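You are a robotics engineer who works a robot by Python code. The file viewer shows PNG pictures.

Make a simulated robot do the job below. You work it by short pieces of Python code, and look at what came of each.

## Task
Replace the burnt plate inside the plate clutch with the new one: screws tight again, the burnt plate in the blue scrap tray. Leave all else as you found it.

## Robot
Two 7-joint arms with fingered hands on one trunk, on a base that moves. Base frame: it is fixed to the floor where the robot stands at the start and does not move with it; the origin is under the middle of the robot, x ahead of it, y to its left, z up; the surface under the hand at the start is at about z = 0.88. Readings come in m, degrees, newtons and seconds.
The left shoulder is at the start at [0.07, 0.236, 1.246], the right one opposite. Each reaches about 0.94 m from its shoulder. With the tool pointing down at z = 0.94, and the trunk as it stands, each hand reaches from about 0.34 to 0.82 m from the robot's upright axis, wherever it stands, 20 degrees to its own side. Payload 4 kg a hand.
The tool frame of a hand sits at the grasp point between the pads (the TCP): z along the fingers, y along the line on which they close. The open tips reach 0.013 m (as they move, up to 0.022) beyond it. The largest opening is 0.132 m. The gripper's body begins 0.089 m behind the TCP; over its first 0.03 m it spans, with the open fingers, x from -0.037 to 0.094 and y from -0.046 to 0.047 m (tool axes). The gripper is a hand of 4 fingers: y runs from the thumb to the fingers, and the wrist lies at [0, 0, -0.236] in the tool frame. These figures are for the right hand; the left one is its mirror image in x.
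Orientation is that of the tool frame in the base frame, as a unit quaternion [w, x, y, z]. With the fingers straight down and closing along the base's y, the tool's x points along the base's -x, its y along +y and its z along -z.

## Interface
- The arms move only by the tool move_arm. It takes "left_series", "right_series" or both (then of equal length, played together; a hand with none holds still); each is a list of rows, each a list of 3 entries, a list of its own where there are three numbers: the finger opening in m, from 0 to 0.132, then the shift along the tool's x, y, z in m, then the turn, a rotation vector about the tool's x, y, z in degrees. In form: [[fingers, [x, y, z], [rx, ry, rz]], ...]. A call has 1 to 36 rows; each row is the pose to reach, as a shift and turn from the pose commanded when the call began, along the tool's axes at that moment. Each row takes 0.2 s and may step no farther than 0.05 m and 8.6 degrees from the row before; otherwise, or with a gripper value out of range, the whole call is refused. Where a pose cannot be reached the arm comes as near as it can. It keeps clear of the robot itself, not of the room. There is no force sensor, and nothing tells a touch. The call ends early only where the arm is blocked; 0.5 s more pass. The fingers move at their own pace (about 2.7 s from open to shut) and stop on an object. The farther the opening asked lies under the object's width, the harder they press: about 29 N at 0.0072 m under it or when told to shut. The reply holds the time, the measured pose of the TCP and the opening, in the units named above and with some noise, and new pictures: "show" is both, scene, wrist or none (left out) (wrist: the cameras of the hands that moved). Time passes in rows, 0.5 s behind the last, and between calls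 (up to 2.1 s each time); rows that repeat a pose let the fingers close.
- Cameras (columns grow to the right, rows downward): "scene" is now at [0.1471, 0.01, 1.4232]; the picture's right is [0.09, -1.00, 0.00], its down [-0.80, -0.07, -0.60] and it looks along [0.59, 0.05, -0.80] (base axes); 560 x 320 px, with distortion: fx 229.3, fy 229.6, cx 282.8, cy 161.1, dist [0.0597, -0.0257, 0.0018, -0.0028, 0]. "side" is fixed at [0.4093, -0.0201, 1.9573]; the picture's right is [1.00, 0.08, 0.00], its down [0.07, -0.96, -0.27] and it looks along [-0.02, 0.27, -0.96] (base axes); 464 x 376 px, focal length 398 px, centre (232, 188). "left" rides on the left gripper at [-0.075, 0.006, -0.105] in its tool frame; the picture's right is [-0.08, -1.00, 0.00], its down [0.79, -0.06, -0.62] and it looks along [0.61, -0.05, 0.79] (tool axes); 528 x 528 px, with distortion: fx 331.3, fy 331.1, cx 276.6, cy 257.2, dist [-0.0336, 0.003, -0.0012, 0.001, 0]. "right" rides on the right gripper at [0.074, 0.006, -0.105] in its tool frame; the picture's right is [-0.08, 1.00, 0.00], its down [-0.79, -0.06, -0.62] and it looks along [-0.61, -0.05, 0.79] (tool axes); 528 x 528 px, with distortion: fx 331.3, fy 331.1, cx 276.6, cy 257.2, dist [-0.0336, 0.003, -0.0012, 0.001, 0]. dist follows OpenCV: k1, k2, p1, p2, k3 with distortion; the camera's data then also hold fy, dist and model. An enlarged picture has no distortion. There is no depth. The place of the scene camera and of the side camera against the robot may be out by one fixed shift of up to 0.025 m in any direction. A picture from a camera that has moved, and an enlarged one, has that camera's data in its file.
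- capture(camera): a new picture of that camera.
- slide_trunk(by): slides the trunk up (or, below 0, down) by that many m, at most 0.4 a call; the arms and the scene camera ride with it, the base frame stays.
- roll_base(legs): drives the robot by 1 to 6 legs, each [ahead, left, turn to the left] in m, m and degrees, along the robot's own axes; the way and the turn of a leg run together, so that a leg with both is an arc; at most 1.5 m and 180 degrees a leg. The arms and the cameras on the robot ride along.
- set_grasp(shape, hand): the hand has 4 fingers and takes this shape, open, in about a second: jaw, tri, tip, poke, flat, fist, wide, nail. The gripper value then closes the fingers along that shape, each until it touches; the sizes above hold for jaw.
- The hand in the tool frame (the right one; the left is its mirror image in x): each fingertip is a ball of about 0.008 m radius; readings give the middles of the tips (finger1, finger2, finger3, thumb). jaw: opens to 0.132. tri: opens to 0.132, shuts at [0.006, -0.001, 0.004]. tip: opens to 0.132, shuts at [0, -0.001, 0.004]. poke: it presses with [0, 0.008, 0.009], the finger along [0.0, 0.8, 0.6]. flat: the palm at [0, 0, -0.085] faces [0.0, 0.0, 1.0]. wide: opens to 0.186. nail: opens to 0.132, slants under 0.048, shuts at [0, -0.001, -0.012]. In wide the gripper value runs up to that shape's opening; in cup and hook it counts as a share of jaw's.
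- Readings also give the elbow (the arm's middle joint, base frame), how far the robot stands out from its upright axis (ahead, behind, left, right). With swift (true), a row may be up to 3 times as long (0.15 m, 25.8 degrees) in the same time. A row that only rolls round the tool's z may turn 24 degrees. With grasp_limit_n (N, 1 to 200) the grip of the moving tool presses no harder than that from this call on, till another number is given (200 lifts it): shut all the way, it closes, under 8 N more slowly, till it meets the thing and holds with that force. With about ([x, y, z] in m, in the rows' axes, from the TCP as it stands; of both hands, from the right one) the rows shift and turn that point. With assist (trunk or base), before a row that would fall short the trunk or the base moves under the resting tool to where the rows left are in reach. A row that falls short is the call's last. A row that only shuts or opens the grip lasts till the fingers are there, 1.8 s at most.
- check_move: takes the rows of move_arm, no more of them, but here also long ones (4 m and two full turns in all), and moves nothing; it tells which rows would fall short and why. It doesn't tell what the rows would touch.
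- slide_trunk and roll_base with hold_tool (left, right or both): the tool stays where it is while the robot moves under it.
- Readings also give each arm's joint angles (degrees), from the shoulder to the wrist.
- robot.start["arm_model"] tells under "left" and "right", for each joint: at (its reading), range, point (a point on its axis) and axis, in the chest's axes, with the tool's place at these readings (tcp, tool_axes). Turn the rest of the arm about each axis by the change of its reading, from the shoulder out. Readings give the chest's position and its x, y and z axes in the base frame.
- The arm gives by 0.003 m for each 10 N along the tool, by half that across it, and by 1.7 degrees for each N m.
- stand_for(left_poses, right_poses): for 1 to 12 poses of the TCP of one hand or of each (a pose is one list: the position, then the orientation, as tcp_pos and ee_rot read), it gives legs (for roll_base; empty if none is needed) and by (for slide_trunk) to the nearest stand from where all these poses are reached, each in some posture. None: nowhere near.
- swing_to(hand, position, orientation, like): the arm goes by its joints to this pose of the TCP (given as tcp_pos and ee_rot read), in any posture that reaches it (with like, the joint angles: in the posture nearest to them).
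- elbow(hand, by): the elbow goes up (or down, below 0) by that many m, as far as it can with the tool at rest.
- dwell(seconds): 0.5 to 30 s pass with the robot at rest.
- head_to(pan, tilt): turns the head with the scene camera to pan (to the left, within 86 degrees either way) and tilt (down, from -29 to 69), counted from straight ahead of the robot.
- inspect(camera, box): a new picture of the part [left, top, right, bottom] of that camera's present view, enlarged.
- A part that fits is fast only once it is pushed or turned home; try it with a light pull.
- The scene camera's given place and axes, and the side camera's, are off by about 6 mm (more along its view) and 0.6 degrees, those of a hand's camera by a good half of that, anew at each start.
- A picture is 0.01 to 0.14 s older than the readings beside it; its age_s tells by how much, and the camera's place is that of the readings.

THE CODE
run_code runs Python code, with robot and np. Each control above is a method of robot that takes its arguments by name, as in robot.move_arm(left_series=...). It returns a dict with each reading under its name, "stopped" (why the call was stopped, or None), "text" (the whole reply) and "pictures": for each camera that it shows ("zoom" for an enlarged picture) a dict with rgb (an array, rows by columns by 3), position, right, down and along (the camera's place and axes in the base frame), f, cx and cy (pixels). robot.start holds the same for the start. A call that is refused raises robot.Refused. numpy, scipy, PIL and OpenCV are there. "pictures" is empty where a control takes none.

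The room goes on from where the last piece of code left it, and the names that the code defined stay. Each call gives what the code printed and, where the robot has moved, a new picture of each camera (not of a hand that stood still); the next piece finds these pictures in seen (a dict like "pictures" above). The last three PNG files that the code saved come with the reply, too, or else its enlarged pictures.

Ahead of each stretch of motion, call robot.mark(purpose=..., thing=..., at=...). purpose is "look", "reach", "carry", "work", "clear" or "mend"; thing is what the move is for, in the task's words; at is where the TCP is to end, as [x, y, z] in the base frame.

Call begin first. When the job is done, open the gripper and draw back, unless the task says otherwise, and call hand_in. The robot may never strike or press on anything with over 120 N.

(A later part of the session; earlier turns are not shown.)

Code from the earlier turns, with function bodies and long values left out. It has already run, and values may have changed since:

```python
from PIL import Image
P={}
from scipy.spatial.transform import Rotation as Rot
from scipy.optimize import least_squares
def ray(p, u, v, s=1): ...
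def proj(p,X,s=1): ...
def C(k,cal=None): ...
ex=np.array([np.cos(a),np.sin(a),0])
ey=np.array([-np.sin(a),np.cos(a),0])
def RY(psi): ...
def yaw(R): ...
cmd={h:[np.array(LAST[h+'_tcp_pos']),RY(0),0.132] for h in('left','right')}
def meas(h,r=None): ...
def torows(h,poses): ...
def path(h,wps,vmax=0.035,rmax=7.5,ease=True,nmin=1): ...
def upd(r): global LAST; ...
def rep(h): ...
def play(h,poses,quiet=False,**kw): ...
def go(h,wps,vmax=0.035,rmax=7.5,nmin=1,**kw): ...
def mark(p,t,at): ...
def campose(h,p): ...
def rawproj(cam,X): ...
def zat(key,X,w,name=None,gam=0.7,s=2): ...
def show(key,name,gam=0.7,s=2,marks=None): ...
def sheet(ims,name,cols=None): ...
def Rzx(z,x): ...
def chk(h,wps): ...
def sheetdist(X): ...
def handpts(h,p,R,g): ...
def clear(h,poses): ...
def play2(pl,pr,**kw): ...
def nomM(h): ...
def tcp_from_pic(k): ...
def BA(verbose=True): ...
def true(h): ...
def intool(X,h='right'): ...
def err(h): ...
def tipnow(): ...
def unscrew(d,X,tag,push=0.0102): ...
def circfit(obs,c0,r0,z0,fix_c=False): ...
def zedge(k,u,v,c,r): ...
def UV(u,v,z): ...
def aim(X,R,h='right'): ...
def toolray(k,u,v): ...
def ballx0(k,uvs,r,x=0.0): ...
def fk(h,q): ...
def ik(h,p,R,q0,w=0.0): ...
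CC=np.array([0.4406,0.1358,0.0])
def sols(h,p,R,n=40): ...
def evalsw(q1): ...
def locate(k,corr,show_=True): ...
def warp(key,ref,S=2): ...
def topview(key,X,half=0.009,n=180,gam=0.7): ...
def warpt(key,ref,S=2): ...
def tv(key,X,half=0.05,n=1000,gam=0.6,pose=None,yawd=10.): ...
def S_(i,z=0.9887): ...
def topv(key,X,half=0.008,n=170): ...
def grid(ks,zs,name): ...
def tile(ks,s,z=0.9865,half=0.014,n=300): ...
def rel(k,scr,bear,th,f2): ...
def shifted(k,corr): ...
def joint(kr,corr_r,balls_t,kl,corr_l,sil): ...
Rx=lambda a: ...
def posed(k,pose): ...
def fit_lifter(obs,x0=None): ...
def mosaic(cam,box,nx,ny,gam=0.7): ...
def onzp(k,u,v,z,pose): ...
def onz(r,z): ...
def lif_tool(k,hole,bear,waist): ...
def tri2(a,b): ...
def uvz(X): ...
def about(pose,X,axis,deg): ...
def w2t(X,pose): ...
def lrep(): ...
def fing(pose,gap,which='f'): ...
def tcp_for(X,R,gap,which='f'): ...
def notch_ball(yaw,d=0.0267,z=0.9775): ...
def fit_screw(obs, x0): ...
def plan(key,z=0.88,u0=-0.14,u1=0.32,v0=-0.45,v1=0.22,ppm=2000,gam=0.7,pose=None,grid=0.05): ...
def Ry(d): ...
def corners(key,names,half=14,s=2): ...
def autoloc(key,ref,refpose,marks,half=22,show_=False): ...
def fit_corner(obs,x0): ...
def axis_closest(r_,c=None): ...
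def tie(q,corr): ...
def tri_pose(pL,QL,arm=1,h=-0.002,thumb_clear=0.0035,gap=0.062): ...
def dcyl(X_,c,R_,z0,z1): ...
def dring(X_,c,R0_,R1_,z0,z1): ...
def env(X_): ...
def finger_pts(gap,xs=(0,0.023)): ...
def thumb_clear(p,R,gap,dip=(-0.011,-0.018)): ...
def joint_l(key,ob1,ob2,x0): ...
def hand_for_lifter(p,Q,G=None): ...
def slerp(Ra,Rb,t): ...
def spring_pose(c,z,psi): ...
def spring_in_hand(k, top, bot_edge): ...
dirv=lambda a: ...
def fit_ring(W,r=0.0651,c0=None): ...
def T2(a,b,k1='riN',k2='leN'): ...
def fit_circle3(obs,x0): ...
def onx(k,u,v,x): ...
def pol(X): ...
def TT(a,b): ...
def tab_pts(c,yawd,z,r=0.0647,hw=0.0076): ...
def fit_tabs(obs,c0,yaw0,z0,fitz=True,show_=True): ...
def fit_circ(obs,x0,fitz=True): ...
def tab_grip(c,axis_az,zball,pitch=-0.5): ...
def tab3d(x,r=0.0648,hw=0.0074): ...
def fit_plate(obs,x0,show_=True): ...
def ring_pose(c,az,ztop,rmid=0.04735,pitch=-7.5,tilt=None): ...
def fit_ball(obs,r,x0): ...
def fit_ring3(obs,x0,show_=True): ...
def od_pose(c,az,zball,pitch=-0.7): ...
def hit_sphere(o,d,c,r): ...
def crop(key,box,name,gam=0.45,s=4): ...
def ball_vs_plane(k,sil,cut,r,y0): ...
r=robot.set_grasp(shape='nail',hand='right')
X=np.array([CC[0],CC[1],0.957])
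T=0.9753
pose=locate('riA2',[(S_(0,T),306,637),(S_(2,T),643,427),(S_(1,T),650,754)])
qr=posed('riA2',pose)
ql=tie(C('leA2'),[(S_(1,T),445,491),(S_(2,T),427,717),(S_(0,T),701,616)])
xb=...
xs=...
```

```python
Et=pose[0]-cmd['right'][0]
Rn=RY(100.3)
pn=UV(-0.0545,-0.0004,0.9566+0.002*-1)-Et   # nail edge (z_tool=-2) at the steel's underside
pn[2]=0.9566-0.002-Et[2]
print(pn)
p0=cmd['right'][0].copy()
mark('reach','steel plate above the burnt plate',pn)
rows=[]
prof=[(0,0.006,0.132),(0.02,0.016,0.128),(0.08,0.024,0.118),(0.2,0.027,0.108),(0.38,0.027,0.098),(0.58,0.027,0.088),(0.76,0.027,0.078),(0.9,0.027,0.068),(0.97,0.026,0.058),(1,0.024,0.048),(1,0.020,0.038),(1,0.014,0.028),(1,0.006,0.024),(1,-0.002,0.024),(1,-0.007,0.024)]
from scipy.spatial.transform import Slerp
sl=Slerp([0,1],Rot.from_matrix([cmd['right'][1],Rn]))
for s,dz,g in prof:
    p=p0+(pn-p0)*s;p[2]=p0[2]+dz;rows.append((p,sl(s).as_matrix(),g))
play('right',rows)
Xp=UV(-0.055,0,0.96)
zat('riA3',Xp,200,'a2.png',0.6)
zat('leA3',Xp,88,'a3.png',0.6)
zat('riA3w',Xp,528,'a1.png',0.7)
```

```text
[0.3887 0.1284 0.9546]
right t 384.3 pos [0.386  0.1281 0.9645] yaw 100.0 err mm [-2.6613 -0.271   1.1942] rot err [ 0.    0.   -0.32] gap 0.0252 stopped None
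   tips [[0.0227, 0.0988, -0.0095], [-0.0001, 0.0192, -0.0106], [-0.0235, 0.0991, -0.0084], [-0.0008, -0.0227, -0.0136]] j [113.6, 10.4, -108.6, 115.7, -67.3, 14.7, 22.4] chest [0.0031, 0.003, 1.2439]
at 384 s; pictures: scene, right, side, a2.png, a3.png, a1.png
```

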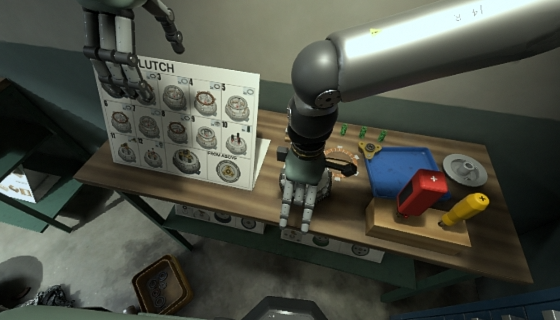

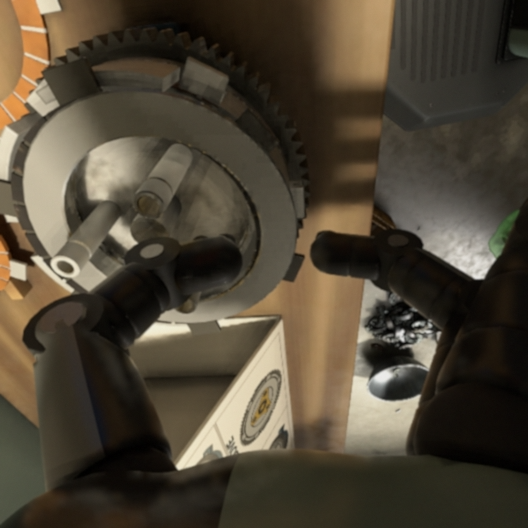

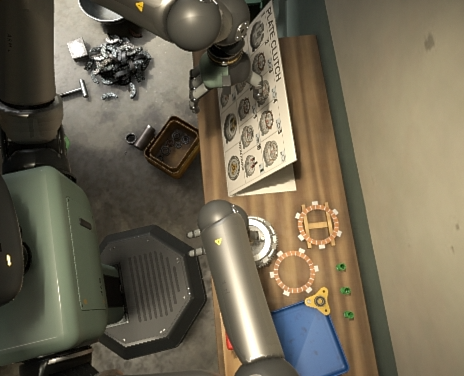

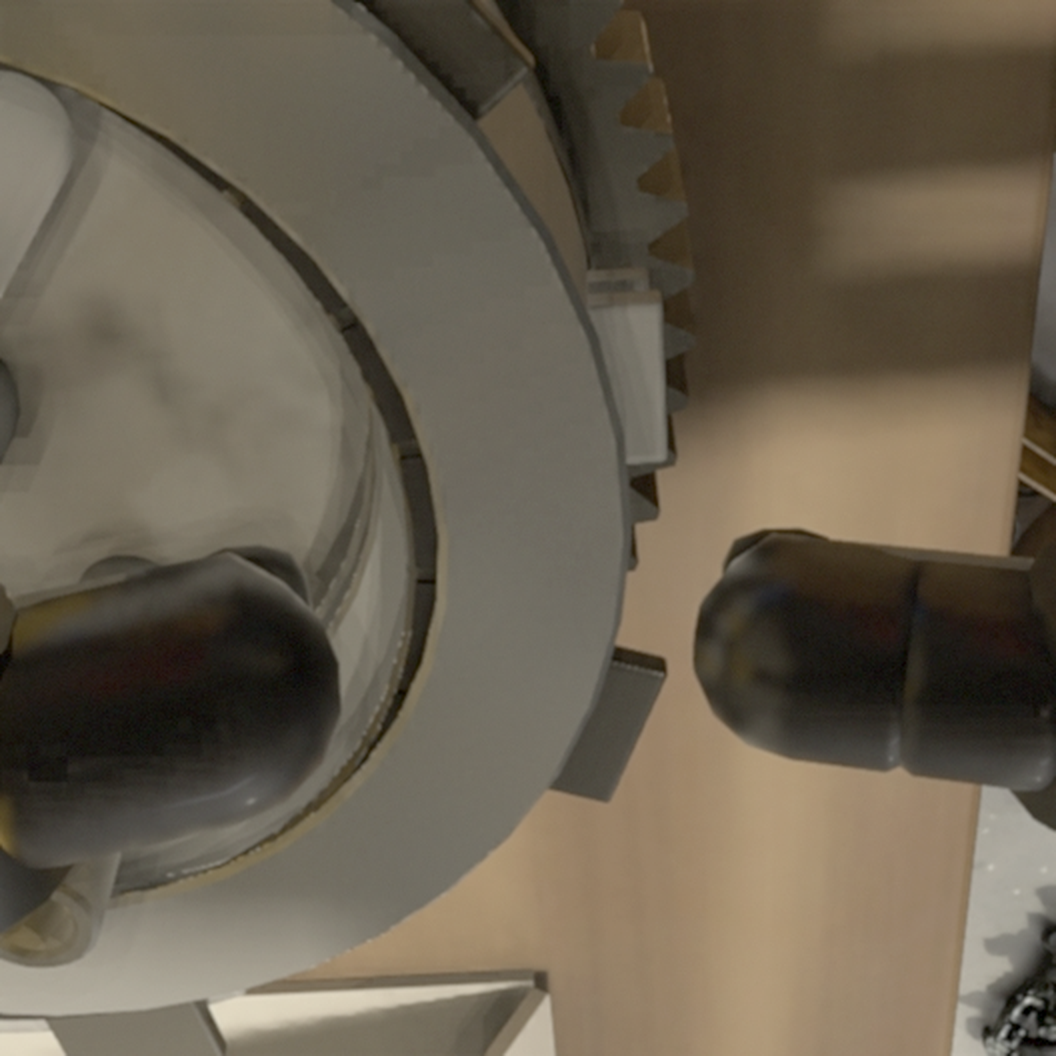

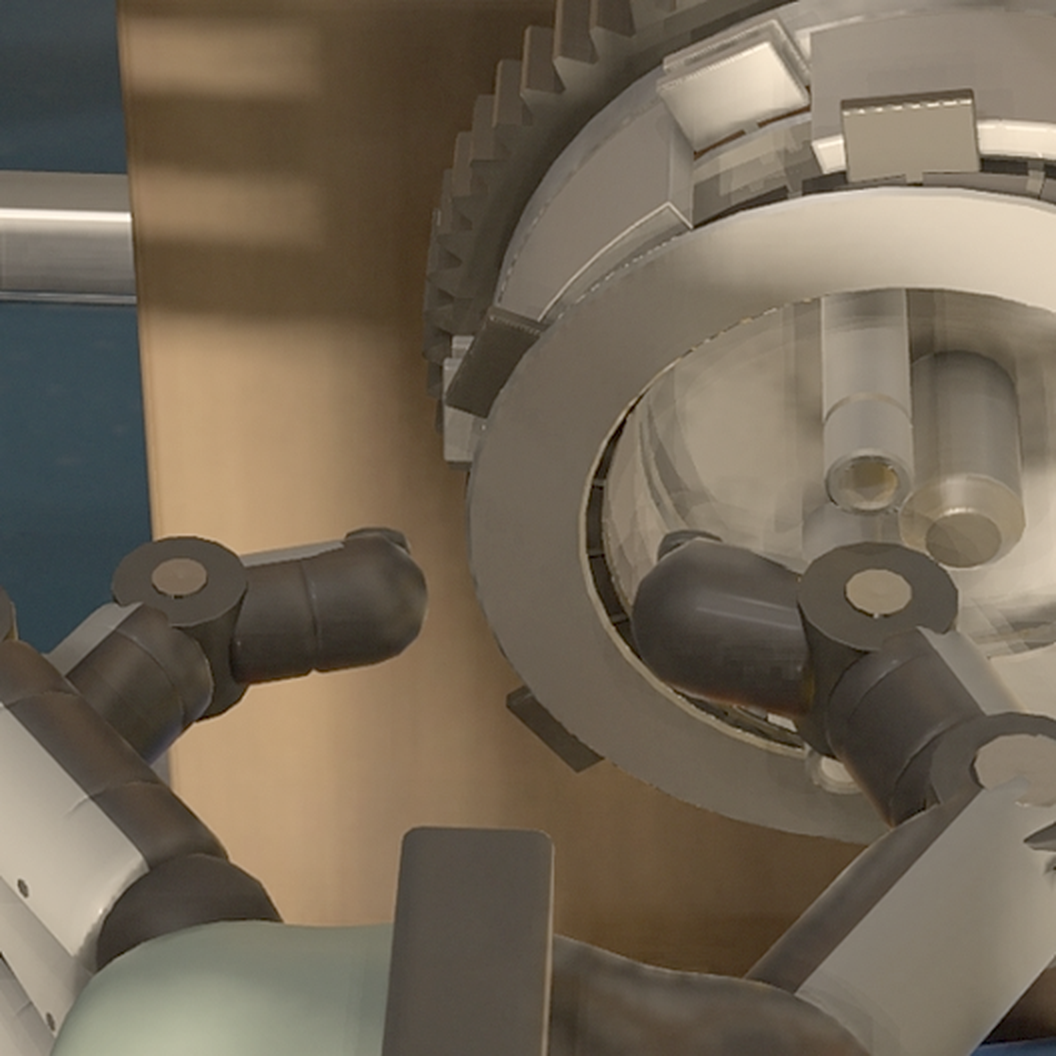

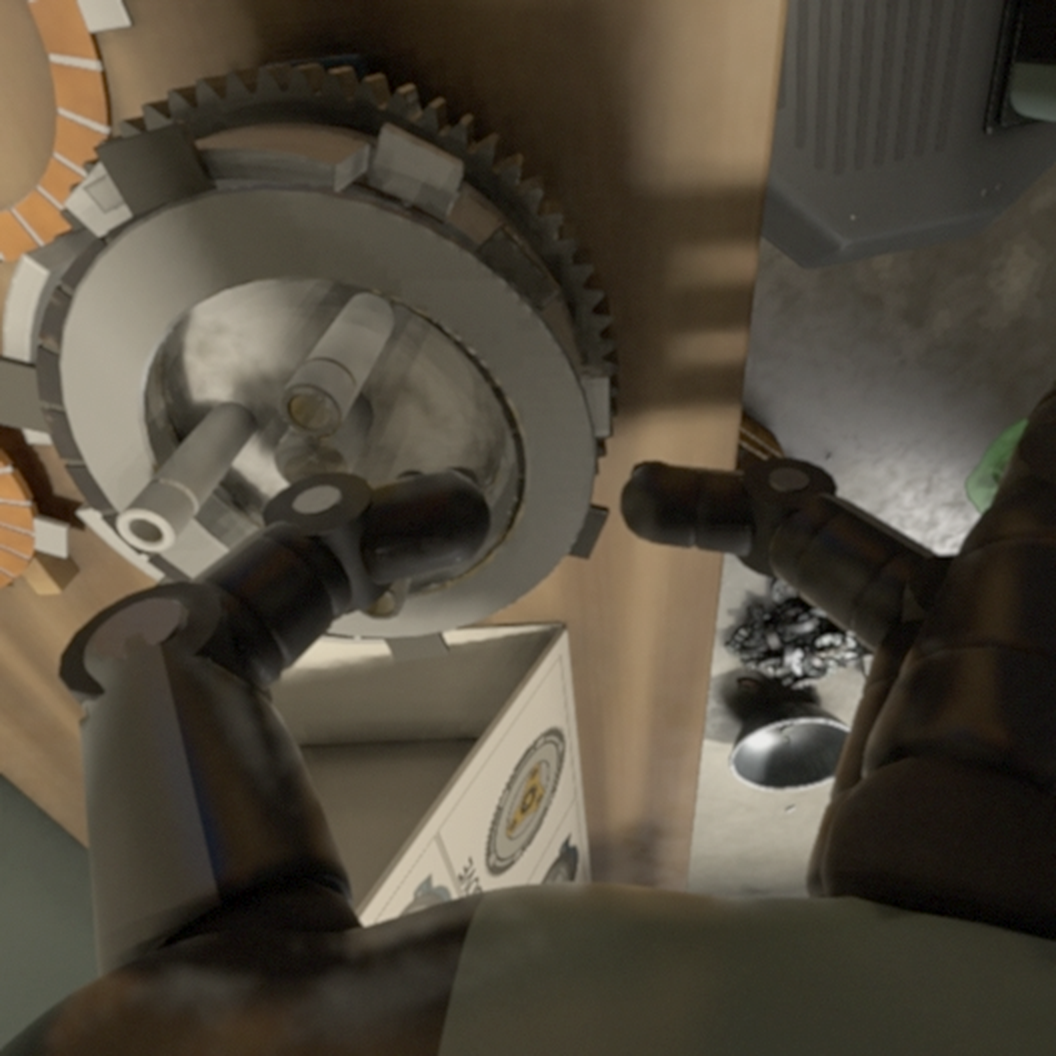

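```python
p,R=meas('right')
zat('riA3f',p+R@np.array([0,0.017,-0.006]),88,'a1.png',0.4)
zat('riA3t',p+R@np.array([0,-0.019,-0.008]),88,'a2.png',0.4)
im=P['leA3']['rgb'];im=(255*(im/255.)**0.5).astype(np.uint8)
Image.fromarray(im[240:360,130:400]).resize((1350,600),Image.LANCZOS).save('a3.png')
```

```text
at 384 s; pictures: a1.png, a2.png, a3.png
```

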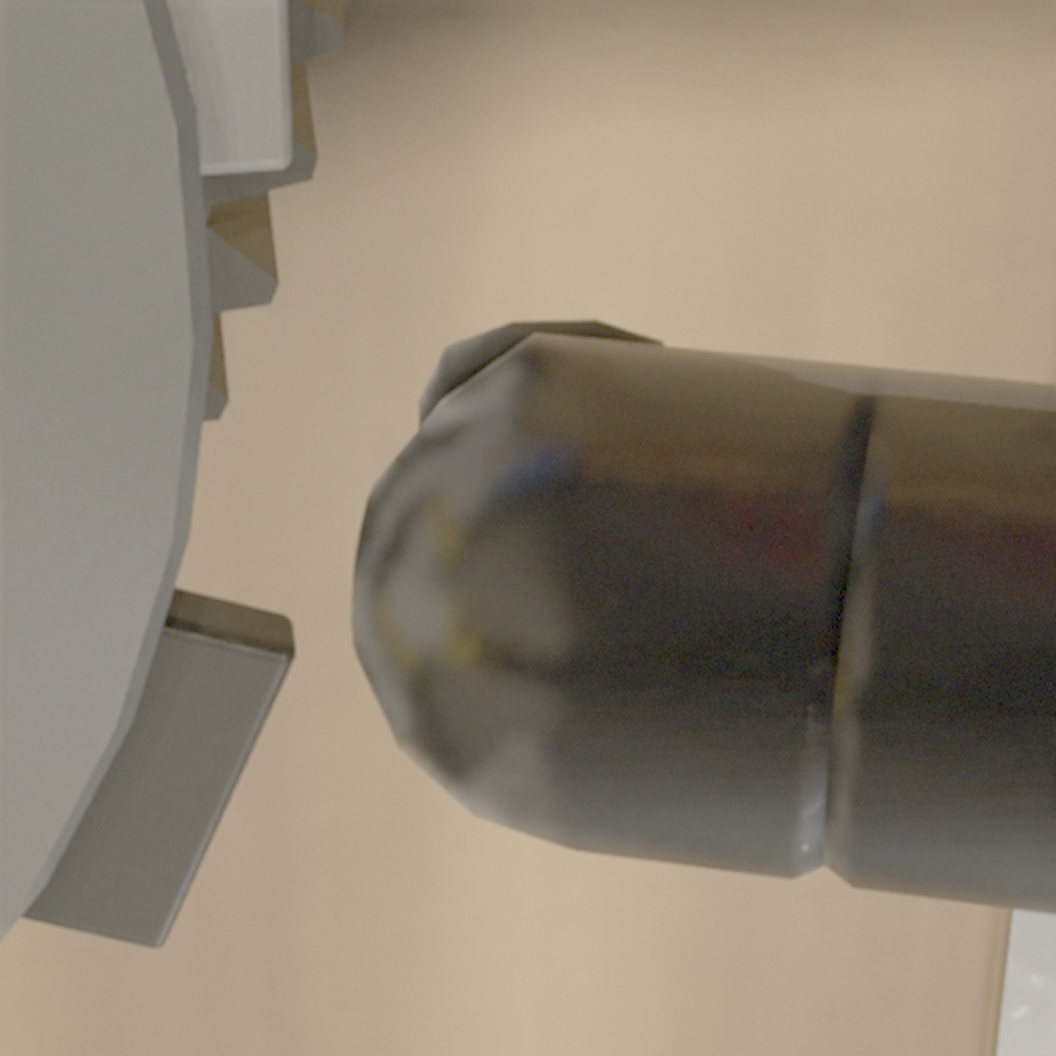

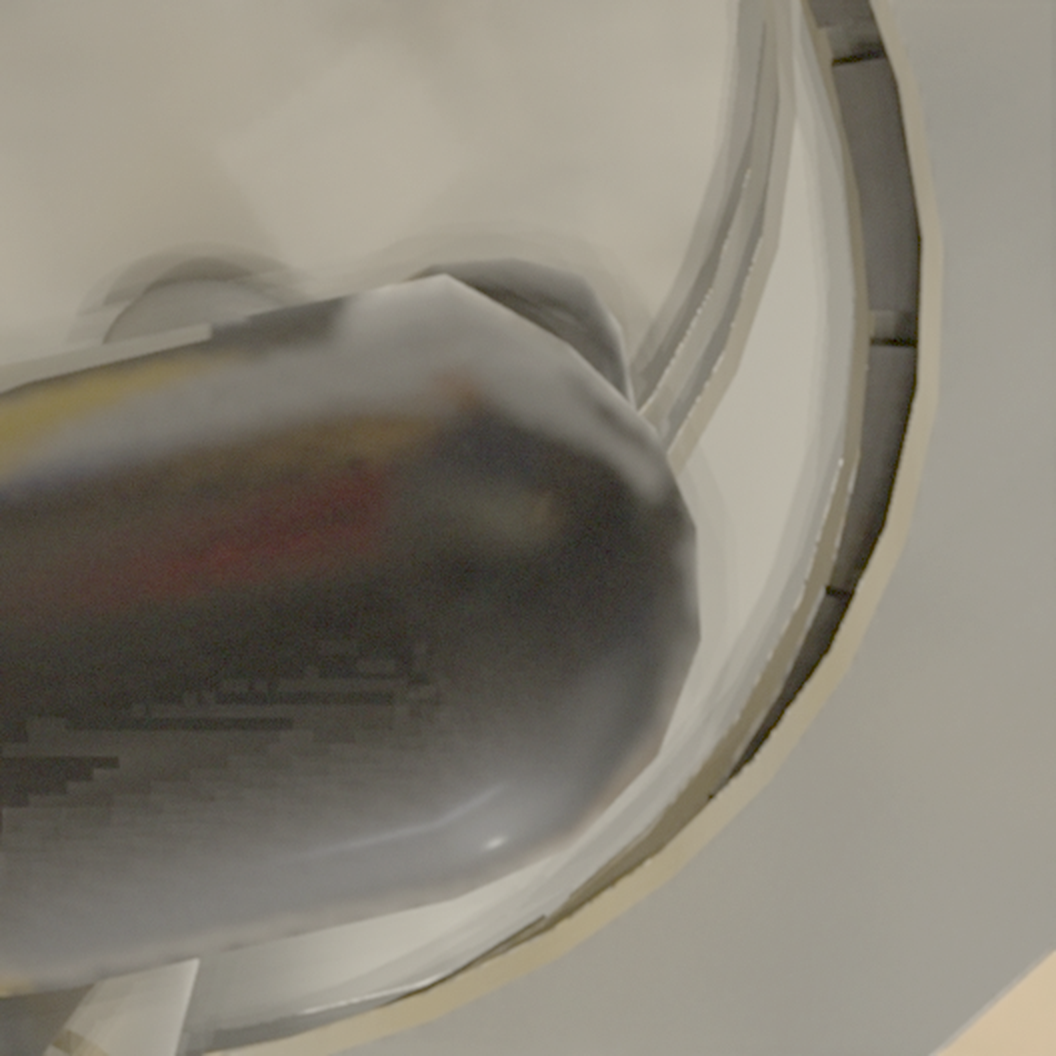

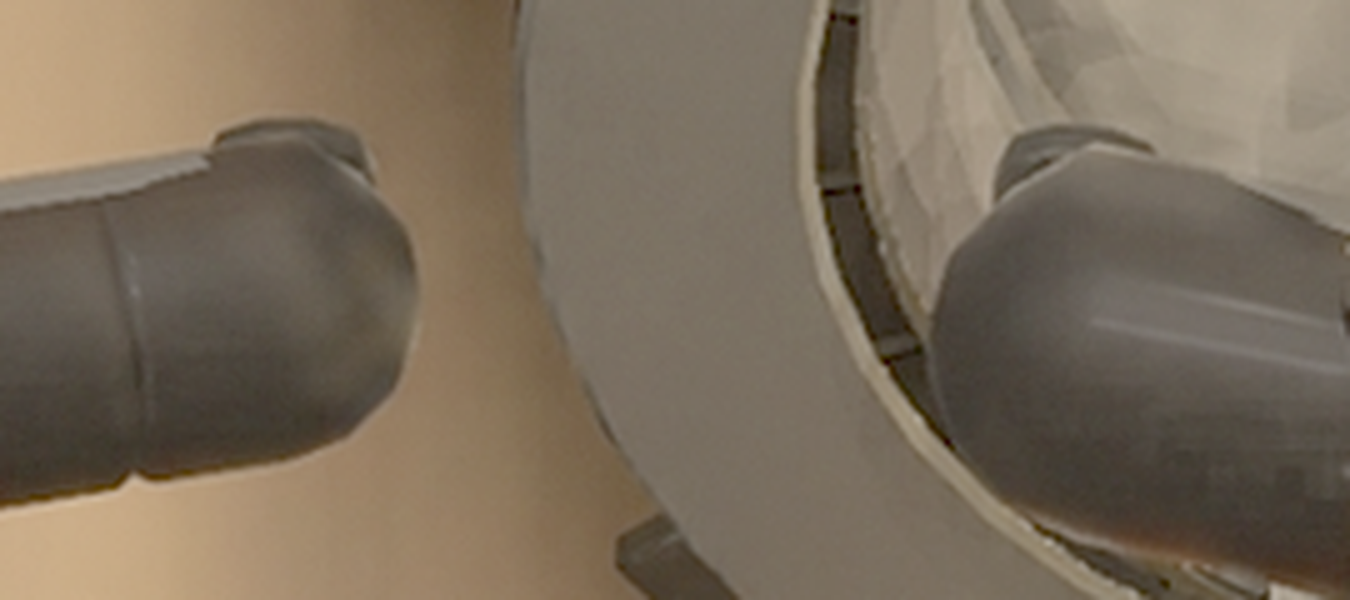

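```python
pose=locate('riA3w',[(S_(0,T),146,528),(S_(2,T),310,409),(S_(1,T),384,603)])
print('true-cmd',(pose[0]-cmd['right'][0])*1000, 'tcp',uvz(pose[0]))
ql3=tie(C('leA3'),[(S_(1,T),867,482)])
def fit_nail(obs,x0,pitch,sgn,pose):
    # flattened ellipsoid in the tool frame; sgn=+1 finger (tip toward -y), -1 thumb
    a=np.array([0,-sgn*np.cos(np.radians(pitch)),np.sin(np.radians(pitch))]);b=np.array([1.,0,0]);c=np.cross(a,b)
    M=np.array([a,b,c])
    rs=[]
    for q,uvs in obs:
        for u,v in uvs:
            o,d=ray(q,u,v,2);rs.append((pose[1].T@(o-pose[0]),pose[1].T@d))
    def f(x):
        S=np.diag([1/x[3],1/x[4],1/0.0008])@M;r=[]
        for o,d in rs:
            o2=S@(o-x[:3]);d2=S@d;d2/=np.linalg.norm(d2);r.append((np.linalg.norm(np.cross(d2,o2))-1)*5)
        return r+[(x[4]-0.0055)/0.002]
    s=least_squares(f,x0,x_scale=.001)
    tip=s.x[:3]+a*s.x[3]
    print('nail centre',np.round(s.x[:3]*1000,1),'a,b',np.round(s.x[3:]*1000,1),'tip',np.round(tip*1000,1),'world',uvz(pose[0]+pose[1]@tip),np.round(s.fun,2))
    return s.x
cv=lambda L:[((130+(x+.5)/5)*2-.5,(240+(y+.5)/5)*2-.5) for x,y in L]
nf=fit_nail([(posed('riA3f',pose),[(421,425),(423,400),(445,350),(518,323),(597,321),(662,343)]),(ql3,cv([(215,142),(222,130),(270,117),(320,120),(352,133),(374,172),(375,185)]))],[0,0.019,-0.003,0.005,0.005],10,1,pose)
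nt=fit_nail([(posed('riA3t',pose),[(412,277),(440,262),(520,258),(580,275),(622,345),(634,400)]),(ql3,cv([(994,203),(998,170),(1015,140),(1060,126),(1110,127),(1148,140),(1155,153)]))],[0,-0.02,-0.004,0.005,0.005],17,-1,pose)
bf,res=fit_ball([(posed('riA3f',pose),[(354,620),(370,500),(420,430),(400,742),(480,815)]),(ql3,cv([(418,290),(410,230),(375,188),(402,380),(350,435)]))],0.0082,pose[0]+pose[1]@np.array([0,0.019,-0.011]));print(w2t(bf,pose)*1000,uvz(bf),res)
bt,res=fit_ball([(posed('riA3t',pose),[(699,630),(694,530),(640,415),(660,750),(570,835)]),(ql3,cv([(928,350),(943,270),(994,205),(945,435),(1000,495)]))],0.0093,pose[0]+pose[1]@np.array([0,-0.022,-0.013]));print(w2t(bt,pose)*1000,uvz(bt),res)
```

```text
locate: shift mm [ 1.6339  1.5141 -1.1396] yaw -0.63 res [ 0.3  1.9  1.6 -1.3 -2.3 -0.4]
true-cmd [-1.0918  0.1792 -0.7878] tcp [-53.5   2.1 962.5]
tie mm [ 1.39 -0.48] [0. 0.]
nail centre [ 0.5 18.9 -5.9] a,b [5.3 5.5] tip [ 0.5 13.7 -4.9] world [-67.2   1.6 967.4] [ 0.21  0.39  0.69  0.14 -0.27 -0.55 -0.07  0.29  0.1  -0.01 -0.04 -0.57 -0.71  0.02]
nail centre [  0.4 -21.   -4.5] a,b [5.3 5.9] tip [  0.4 -16.   -2.9] world [-37.5   1.5 965.5] [-0.07  0.05  0.02  0.17 -0.36 -0.4   0.23  0.19  0.27 -0.11 -0.02  0.2  -0.18  0.18]
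[  0.6165  19.5896 -12.8237] [-73.1   1.6 975.3] [ 0.51  0.47  0.12  0.34  0.04 -0.5  -0.17 -0.42 -0.26 -0.33]
[  0.7646 -22.3841 -13.7049] [-31.1   1.2 976.2] [-0.21 -0.28 -0.39 -0.05 -0.23  0.26  0.35  0.18  0.34 -0.06]
at 384 s; pictures: none, as the robot has not moved
```

```python
TB=tab3d(xb)[0]
qq=C('riA3w')
for k,X in TB.items(): print(k,np.round(proj(posed('riA3w',pose),X,2)),np.round(proj(posed('riA3',pose),X,2)),np.round(proj(ql3,X,2)))
def fit_ball_r(obs,x0,r0):
    rs=[ray(q,u,v,2) for q,uvs in obs for u,v in uvs]
    s=least_squares(lambda X:[(np.linalg.norm(np.cross(d,X[:3]-o))-X[3])*1000 for o,d in rs],np.r_[x0,r0],x_scale=0.001);return s.x,np.round(s.fun,2)
for nm,obs,x0 in (('f',[(posed('riA3f',pose),[(354,620),(370,500),(420,430),(400,742),(480,815),(533,335),(580,848)]),(ql3,cv([(418,290),(410,230),(375,188),(402,380),(350,435),(300,140),(285,458)]))],bf),('t',[(posed('riA3t',pose),[(699,630),(694,530),(640,415),(660,750),(570,835),(443,275),(470,888)]),(ql3,cv([(928,350),(943,270),(994,205),(945,435),(1000,495),(1095,145)]))],bt)):
    x,res=fit_ball_r(obs,x0,0.008);print(nm,w2t(x[:3],pose)*1000,x[3]*1000,uvz(x[:3]),res)
```

```text
(0, 'p') [205. 624.] [-446.  976.] [1365.  242.]
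(0, 'm') [150. 594.] [-595.  895.] [1428.  320.]
(1, 'p') [452. 655.] [ 232. 1062.] [843. 110.]
(1, 'm') [401. 662.] [  93. 1083.] [971.  98.]
(2, 'p') [616. 512.] [682. 671.] [443. 405.]
(2, 'm') [594. 559.] [624. 800.] [488. 318.]
(3, 'p') [504. 219.] [ 376. -133.] [573. 772.]
(3, 'm') [564. 285.] [542.  47.] [504. 708.]
(4, 'p') [ 90. 139.] [-759. -355.] [1037.  872.]
(4, 'm') [174. 113.] [-530. -425.] [928. 881.]
(5, 'p') [ -4. 418.] [-1018.   411.] [1427.  633.]
(5, 'm') [-22. 353.] [-1068.   232.] [1370.  709.]
f [  0.6828  19.1523 -12.6717] 7.837594383719277 [-72.7   1.5 975.2] [ 0.44  0.37  0.05  0.39  0.24  0.3   0.   -0.58 -0.22 -0.4  -0.27 -0.18  0.01 -0.15]
t [  0.6883 -22.6617 -13.4614] 9.536537139707299 [-30.8   1.2 976. ] [-0.19 -0.3  -0.47 -0.04 -0.26 -0.07 -0.1   0.31  0.3  -0.02  0.45  0.05  0.33]
at 384 s; pictures: none, as the robot has not moved
```

```python
pose=locate('riA3w',[(S_(0,T),146,528),(S_(2,T),310,409),(TB[(2,'p')],608,513),(TB[(2,'m')],589,559),(TB[(4,'p')],98,148),(TB[(4,'m')],183,121),(TB[(1,'m')],393,659),(TB[(1,'p')],447,654)])
print('true-cmd',(pose[0]-cmd['right'][0])*1000, 'tcp',uvz(pose[0]))
ql3=tie(C('leA3'),[(S_(1,T),867,482),(TB[(1,'p')],843,110),(TB[(1,'m')],972,100),(TB[(3,'p')],575,772),(TB[(3,'m')],507,707),(TB[(2,'p')],447,403),(TB[(2,'m')],490,317)])
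def allfit(pose):
    nf=fit_nail([(posed('riA3f',pose),[(421,425),(423,400),(445,350),(518,323),(597,321),(662,343)]),(ql3,cv([(215,142),(222,130),(270,117),(320,120),(352,133),(374,172),(375,185)]))],[0,0.019,-0.003,0.005,0.005],10,1,pose)
    nt=fit_nail([(posed('riA3t',pose),[(412,277),(440,262),(520,258),(580,275),(622,345),(634,400)]),(ql3,cv([(994,203),(998,170),(1015,140),(1060,126),(1110,127),(1148,140),(1155,153)]))],[0,-0.02,-0.004,0.005,0.005],17,-1,pose)
    for nm,obs,x0 in (('f',[(posed('riA3f',pose),[(354,620),(370,500),(420,430),(400,742),(480,815),(533,335),(580,848)]),(ql3,cv([(418,290),(410,230),(375,188),(402,380),(350,435),(300,140),(285,458)]))],bf),('t',[(posed('riA3t',pose),[(699,630),(694,530),(640,415),(660,750),(570,835),(443,275),(470,888)]),(ql3,cv([(928,350),(943,270),(994,205),(945,435),(1000,495),(1095,145)]))],bt)):
        x,res=fit_ball_r(obs,x0,0.008);print(nm,w2t(x[:3],pose)*1000,x[3]*1000,uvz(x[:3]),res)
allfit(pose)
xs2,ns=fit_ring3([(posed('riA3',pose),0.0546,[(350,5),(470,125),(560,290),(605,410),(620,480),(622,590),(590,715),(500,850),(370,938),(200,1000)]),(posed('riA3',pose),0.0401,[(440,520),(425,420),(355,300),(240,180),(432,660),(370,780),(250,865)]),
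   (ql3,0.0546,[(470,500),(480,590),(540,700),(680,790),(860,838)]),(ql3,0.0401,[(581,530),(600,440),(680,345),(820,293),(610,640)])],xs)
```

```text
locate: shift mm [ 0.5418 -0.7584  1.0939] yaw 0.06 res [ 1.5 -0.8  1.7  0.9 -0.1  1.3 -2.1  0.8  0.3 -2.5 -2.5  1.2  2.8  0.6 -1.3 -1.3]
true-cmd [-2.1839 -2.0934  1.4457] tcp [-55.    0.  964.8]
tie mm [ 1.19 -0.45] [ 1.7 -0.3  1.4 -0.4  0.6 -1.9 -0.3  0.2 -1.5  0.6 -2.   1.2 -0.1  0.8]
nail centre [-1.3 18.1 -3.2] a,b [4.9 5.6] tip [-1.3 13.3 -2.3] world [-68.3   1.3 967.1] [-0.4  -0.18  0.21 -0.14 -0.04  0.26 -0.28  0.05 -0.11  0.05  0.31  0.14  0.05  0.07]
nail centre [ -1.1 -22.2  -1.5] a,b [5.4 5.4] tip [ -1.1 -17.    0.1] world [-38.    1.2 964.7] [-0.23 -0.02  0.08  0.28 -0.11  0.09  0.01 -0.15 -0.02 -0.19  0.05  0.28 -0.14 -0.03]
f [ -1.2478  18.7546 -10.1135] 7.962869065244111 [-73.7   1.2 974.8] [-0.25 -0.26 -0.46 -0.17 -0.09  0.16 -0.05  0.13  0.4   0.06  0.36  0.21  0.05 -0.09]
t [ -1.1008 -23.6821 -11.263 ] 9.697455895794084 [-31.3   1.3 976. ] [ 0.21  0.13 -0.07  0.29 -0.05  0.15 -0.01 -0.1  -0.11 -0.38  0.08 -0.24  0.08]
ring: centre [ -7.6   0.  958.2] slope up along u,v (deg) [0.9 0.4] res [ 0.  -0.  -0.9 -0.7 -0.4 -0.1  0.2  0.4 -0.4 -0.3 -0.1  0.6  0.3  0.4  0.3  0.8  0.4 -0.8 -0.6  0.2 -0.7  0.2 -0.2 -0.   0.5 -0.3  1.2]
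at 384 s; pictures: none, as the robot has not moved
```

```python
c=cmd['right'];tt=np.array([0,-0.017,0.0])
R2=c[1]@Rx(3.0)
p2=c[0]+c[1]@tt-R2@tt+np.array([0,0,-0.0079])-0.0006*ex-0.001*ey
go('right',[(p2,R2,0.024)],nmin=4)
Xp=UV(-0.055,0,0.957)
zat('riA4w',Xp,528)
zat('riA4',Xp,150,'a2.png',0.5)
zat('leA4',Xp,88)
im=P['leA4']['rgb'];im=(255*(im/255.)**0.5).astype(np.uint8)
Image.fromarray(im[190:350,130:400]).resize((1350,800),Image.LANCZOS).save('a3.png')
show('riA4w','a1.png',0.7)
```

```text
right t 385.6 pos [0.3868 0.1278 0.9551] yaw 100.2 err mm [-1.467   0.5138  0.5839] rot err [-0.01 -0.17 -0.07] gap 0.0241 stopped None
   tips [[0.0226, 0.0981, -0.009], [0.0, 0.0205, -0.0107], [-0.023, 0.0979, -0.0082], [0.0004, -0.0218, -0.0119]] j [113.8, 9.2, -110.0, 117.7, -66.5, 10.7, 25.0] chest [0.0033, 0.0018, 1.2448]
at 386 s; pictures: scene, right, side, a2.png, a3.png, a1.png
```

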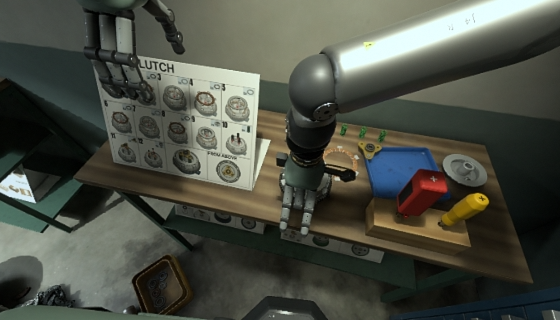

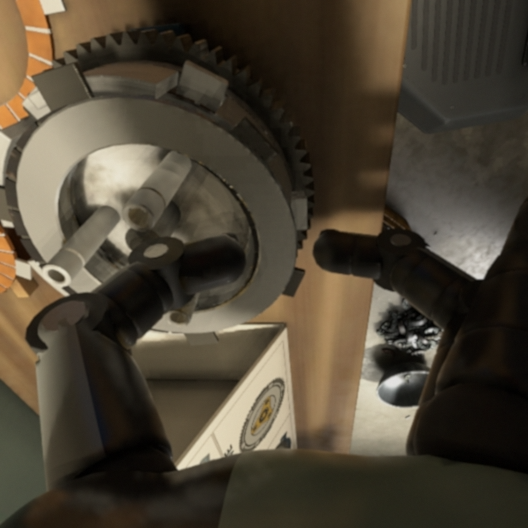

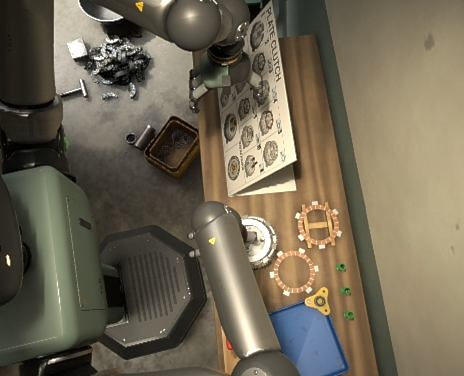

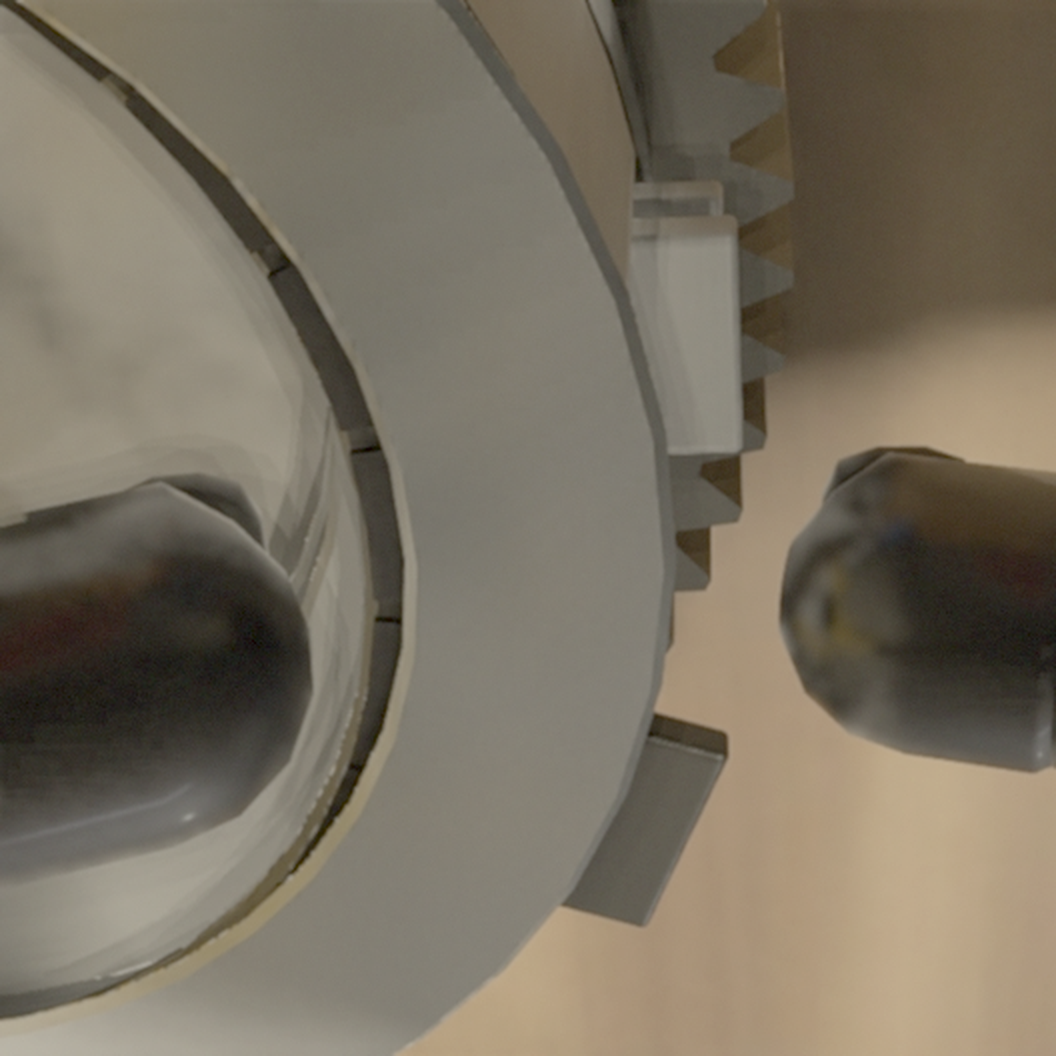

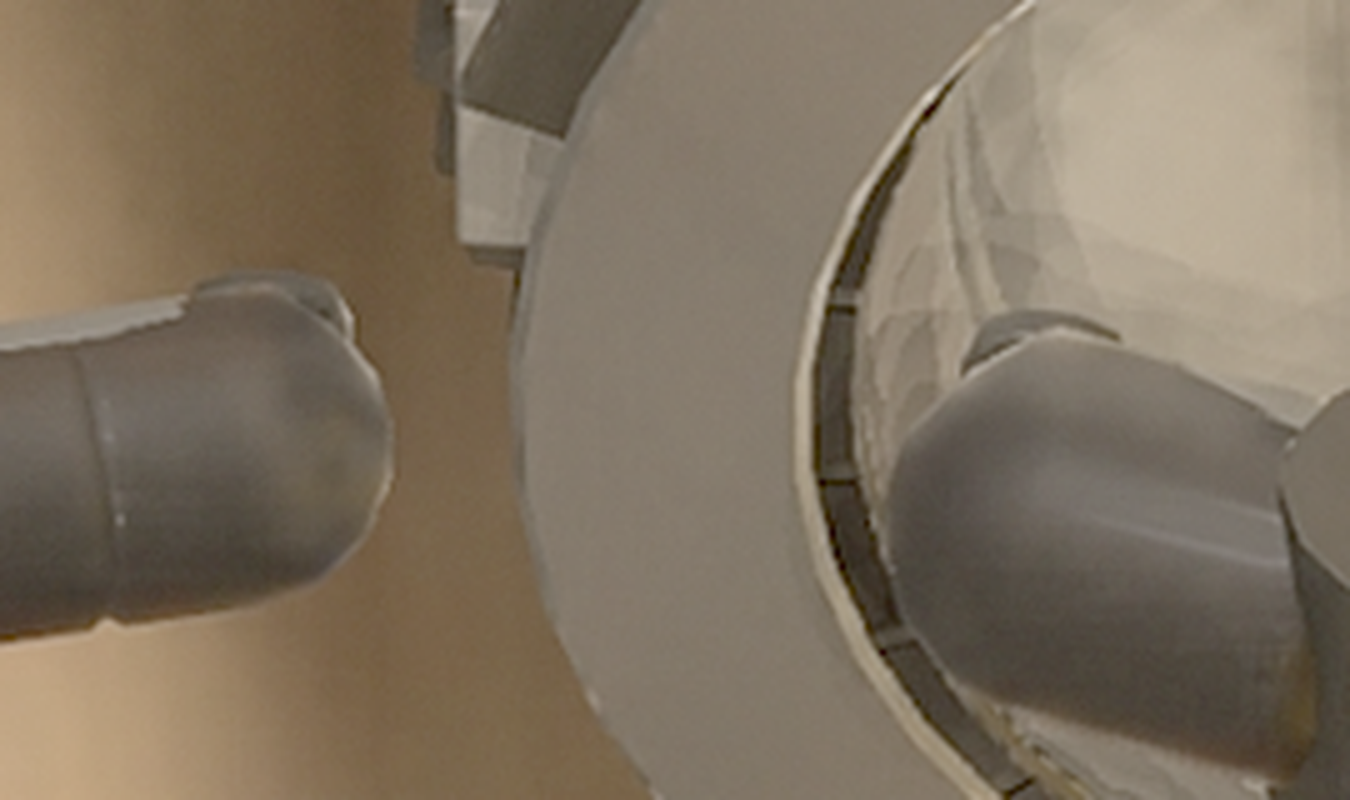

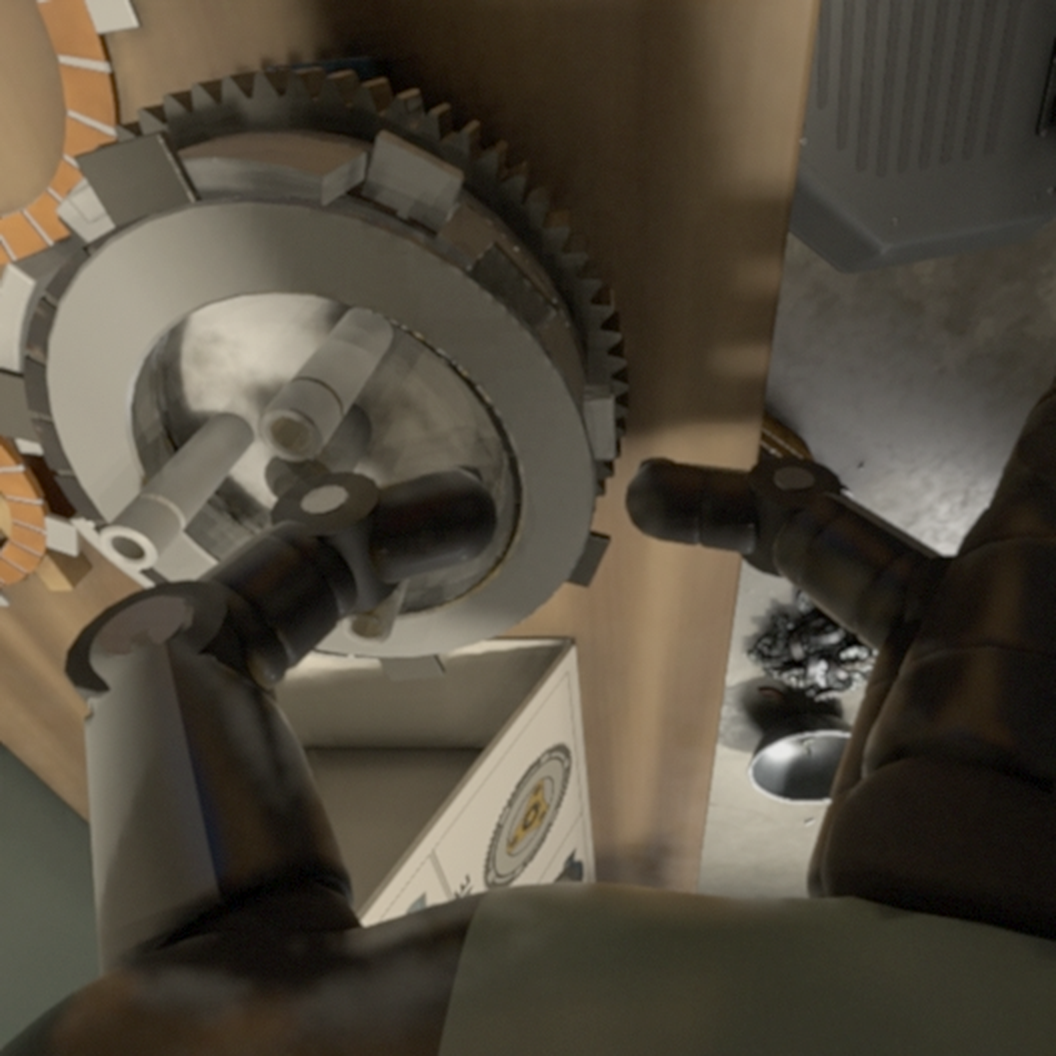

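```python
pose=locate('riA4w',[(S_(0,T),127,548),(S_(2,T),290,434),(TB[(2,'p')],610,540),(TB[(2,'m')],589,587),(TB[(4,'p')],74,159),(TB[(4,'m')],166,132),(TB[(1,'m')],388,681),(TB[(1,'p')],445,673)])
print('true-cmd',(pose[0]-cmd['right'][0])*1000, 'tcp',uvz(pose[0]))
ql4=dict(C('leA4'));ql4['position']=ql3['position']+(C('leA4')['position']-C('leA3')['position'])*0
print(C('leA4')['position']-C('leA3')['position'])
cv4=lambda L:[((130+(x+.5)/5)*2-.5,(190+(y+.5)/5)*2-.5) for x,y in L]
ql4=tie(C('leA4'),[(TB[(2,'p')],*cv4([(462,102)])[0])])
qr4=posed('riA4',pose)
nf=fit_nail([(qr4,[(825,500),(838,462),(878,447),(925,447),(965,461)]),(ql4,cv4([(188,295),(200,281),(245,269),(300,272),(330,284),(352,320),(353,340)]))],[0,0.019,-0.003,0.005,0.005],10,1,pose)
nt=fit_nail([(qr4,[(140,484),(160,475),(205,474),(240,485),(260,520),(264,545)]),(ql4,cv4([(961,378),(966,350),(985,322),(1025,310),(1075,312),(1112,328),(1120,340)]))],[0,-0.02,-0.004,0.005,0.005],17,-1,pose)
xs2,ns=fit_ring3([(qr4,0.0546,[(440,5),(545,160),(615,300),(652,450),(662,570),(650,700),(610,815),(500,968),(400,1052)]),(qr4,0.0401,[(417,570),(400,455),(365,380),(300,265),(235,180),(120,70),(395,740),(350,830),(250,940)]),
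   (ql4,0.0546,cv4([(526,380),(530,500),(560,625),(600,710),(660,797)])),(ql4,0.0401,cv4([(793,380),(812,290),(860,180),(800,520),(850,640),(920,740)]))],xs)
```

```text
locate: shift mm [0.6996 0.1543 0.0407] yaw -0.11 res [ 3.4 -1.8  1.3 -0.  -0.7  2.9 -1.6  1.2  3.7 -2.6 -6.5  0.6  3.7 -1.2 -2.7  2.1]
true-cmd [-2.0141 -1.4239  1.0365] tcp [-55.2  -0.3 955.6]
[-0.      0.0002 -0.0002]
tie mm [ 1.   -0.31] [ 0. -0.]
nail centre [-1.1 19.4 -2.3] a,b [4.8 5.5] tip [-1.1 14.7 -1.5] world [-70.    0.8 956.2] [-0.44  0.2  -0.1  -0.1   0.23 -0.18  0.04 -0.18  0.03  0.3   0.13 -0.04 -0.02]
nail centre [ -1.  -20.9  -1.4] a,b [5.3 5.6] tip [ -1.  -15.8   0.1] world [-39.5   0.7 956.3] [-0.16 -0.02  0.05  0.26 -0.15 -0.29  0.17  0.06  0.07 -0.15  0.05  0.19 -0.1   0.05]
ring: centre [ -7.9  -0.3 961.7] slope up along u,v (deg) [ 5.5 -0.4] res [-0.6 -0.8 -0.7 -0.7 -0.5 -0.1  0.1 -0.  -0.2  0.2  0.4  0.   0.1  0.3  0.7  0.3  0.3  0.2 -0.8 -0.4  0.   0.1 -0.1  0.3  0.1 -0.1  0.5  0.2  0. ]
at 386 s; pictures: none, as the robot has not moved
```

```python
c=cmd['right'];p3=c[0]+np.array([0,0,-0.0003])+0.0007*ex-0.0004*ey
mark('work','steel plate above the burnt plate',p3)
play('right',[(p3,c[1],0.024),(p3,c[1],0.0),(p3,c[1],0.0),(p3,c[1],0.0)],grasp_limit_n=6)
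zat('riA5w',Xp,528)
zat('riA5',Xp,150,'a2.png',0.5)
zat('leA5',Xp,110,'a3.png',0.55)
```

```text
right t 387.9 pos [0.387  0.1277 0.9549] yaw 100.2 err mm [-2.0258  0.6862  0.6839] rot err [-0.01 -0.17 -0.07] gap 0.0046 stopped None
   tips [[0.023, 0.0859, -0.0002], [0.0003, 0.0092, -0.0097], [-0.0228, 0.0883, 0.0001], [-0.0003, -0.0158, -0.012]] j [113.8, 9.2, -110.0, 117.6, -66.5, 10.7, 24.9] chest [0.0033, 0.0018, 1.2448]
at 388 s; pictures: scene, right, side, a2.png, a3.png
```

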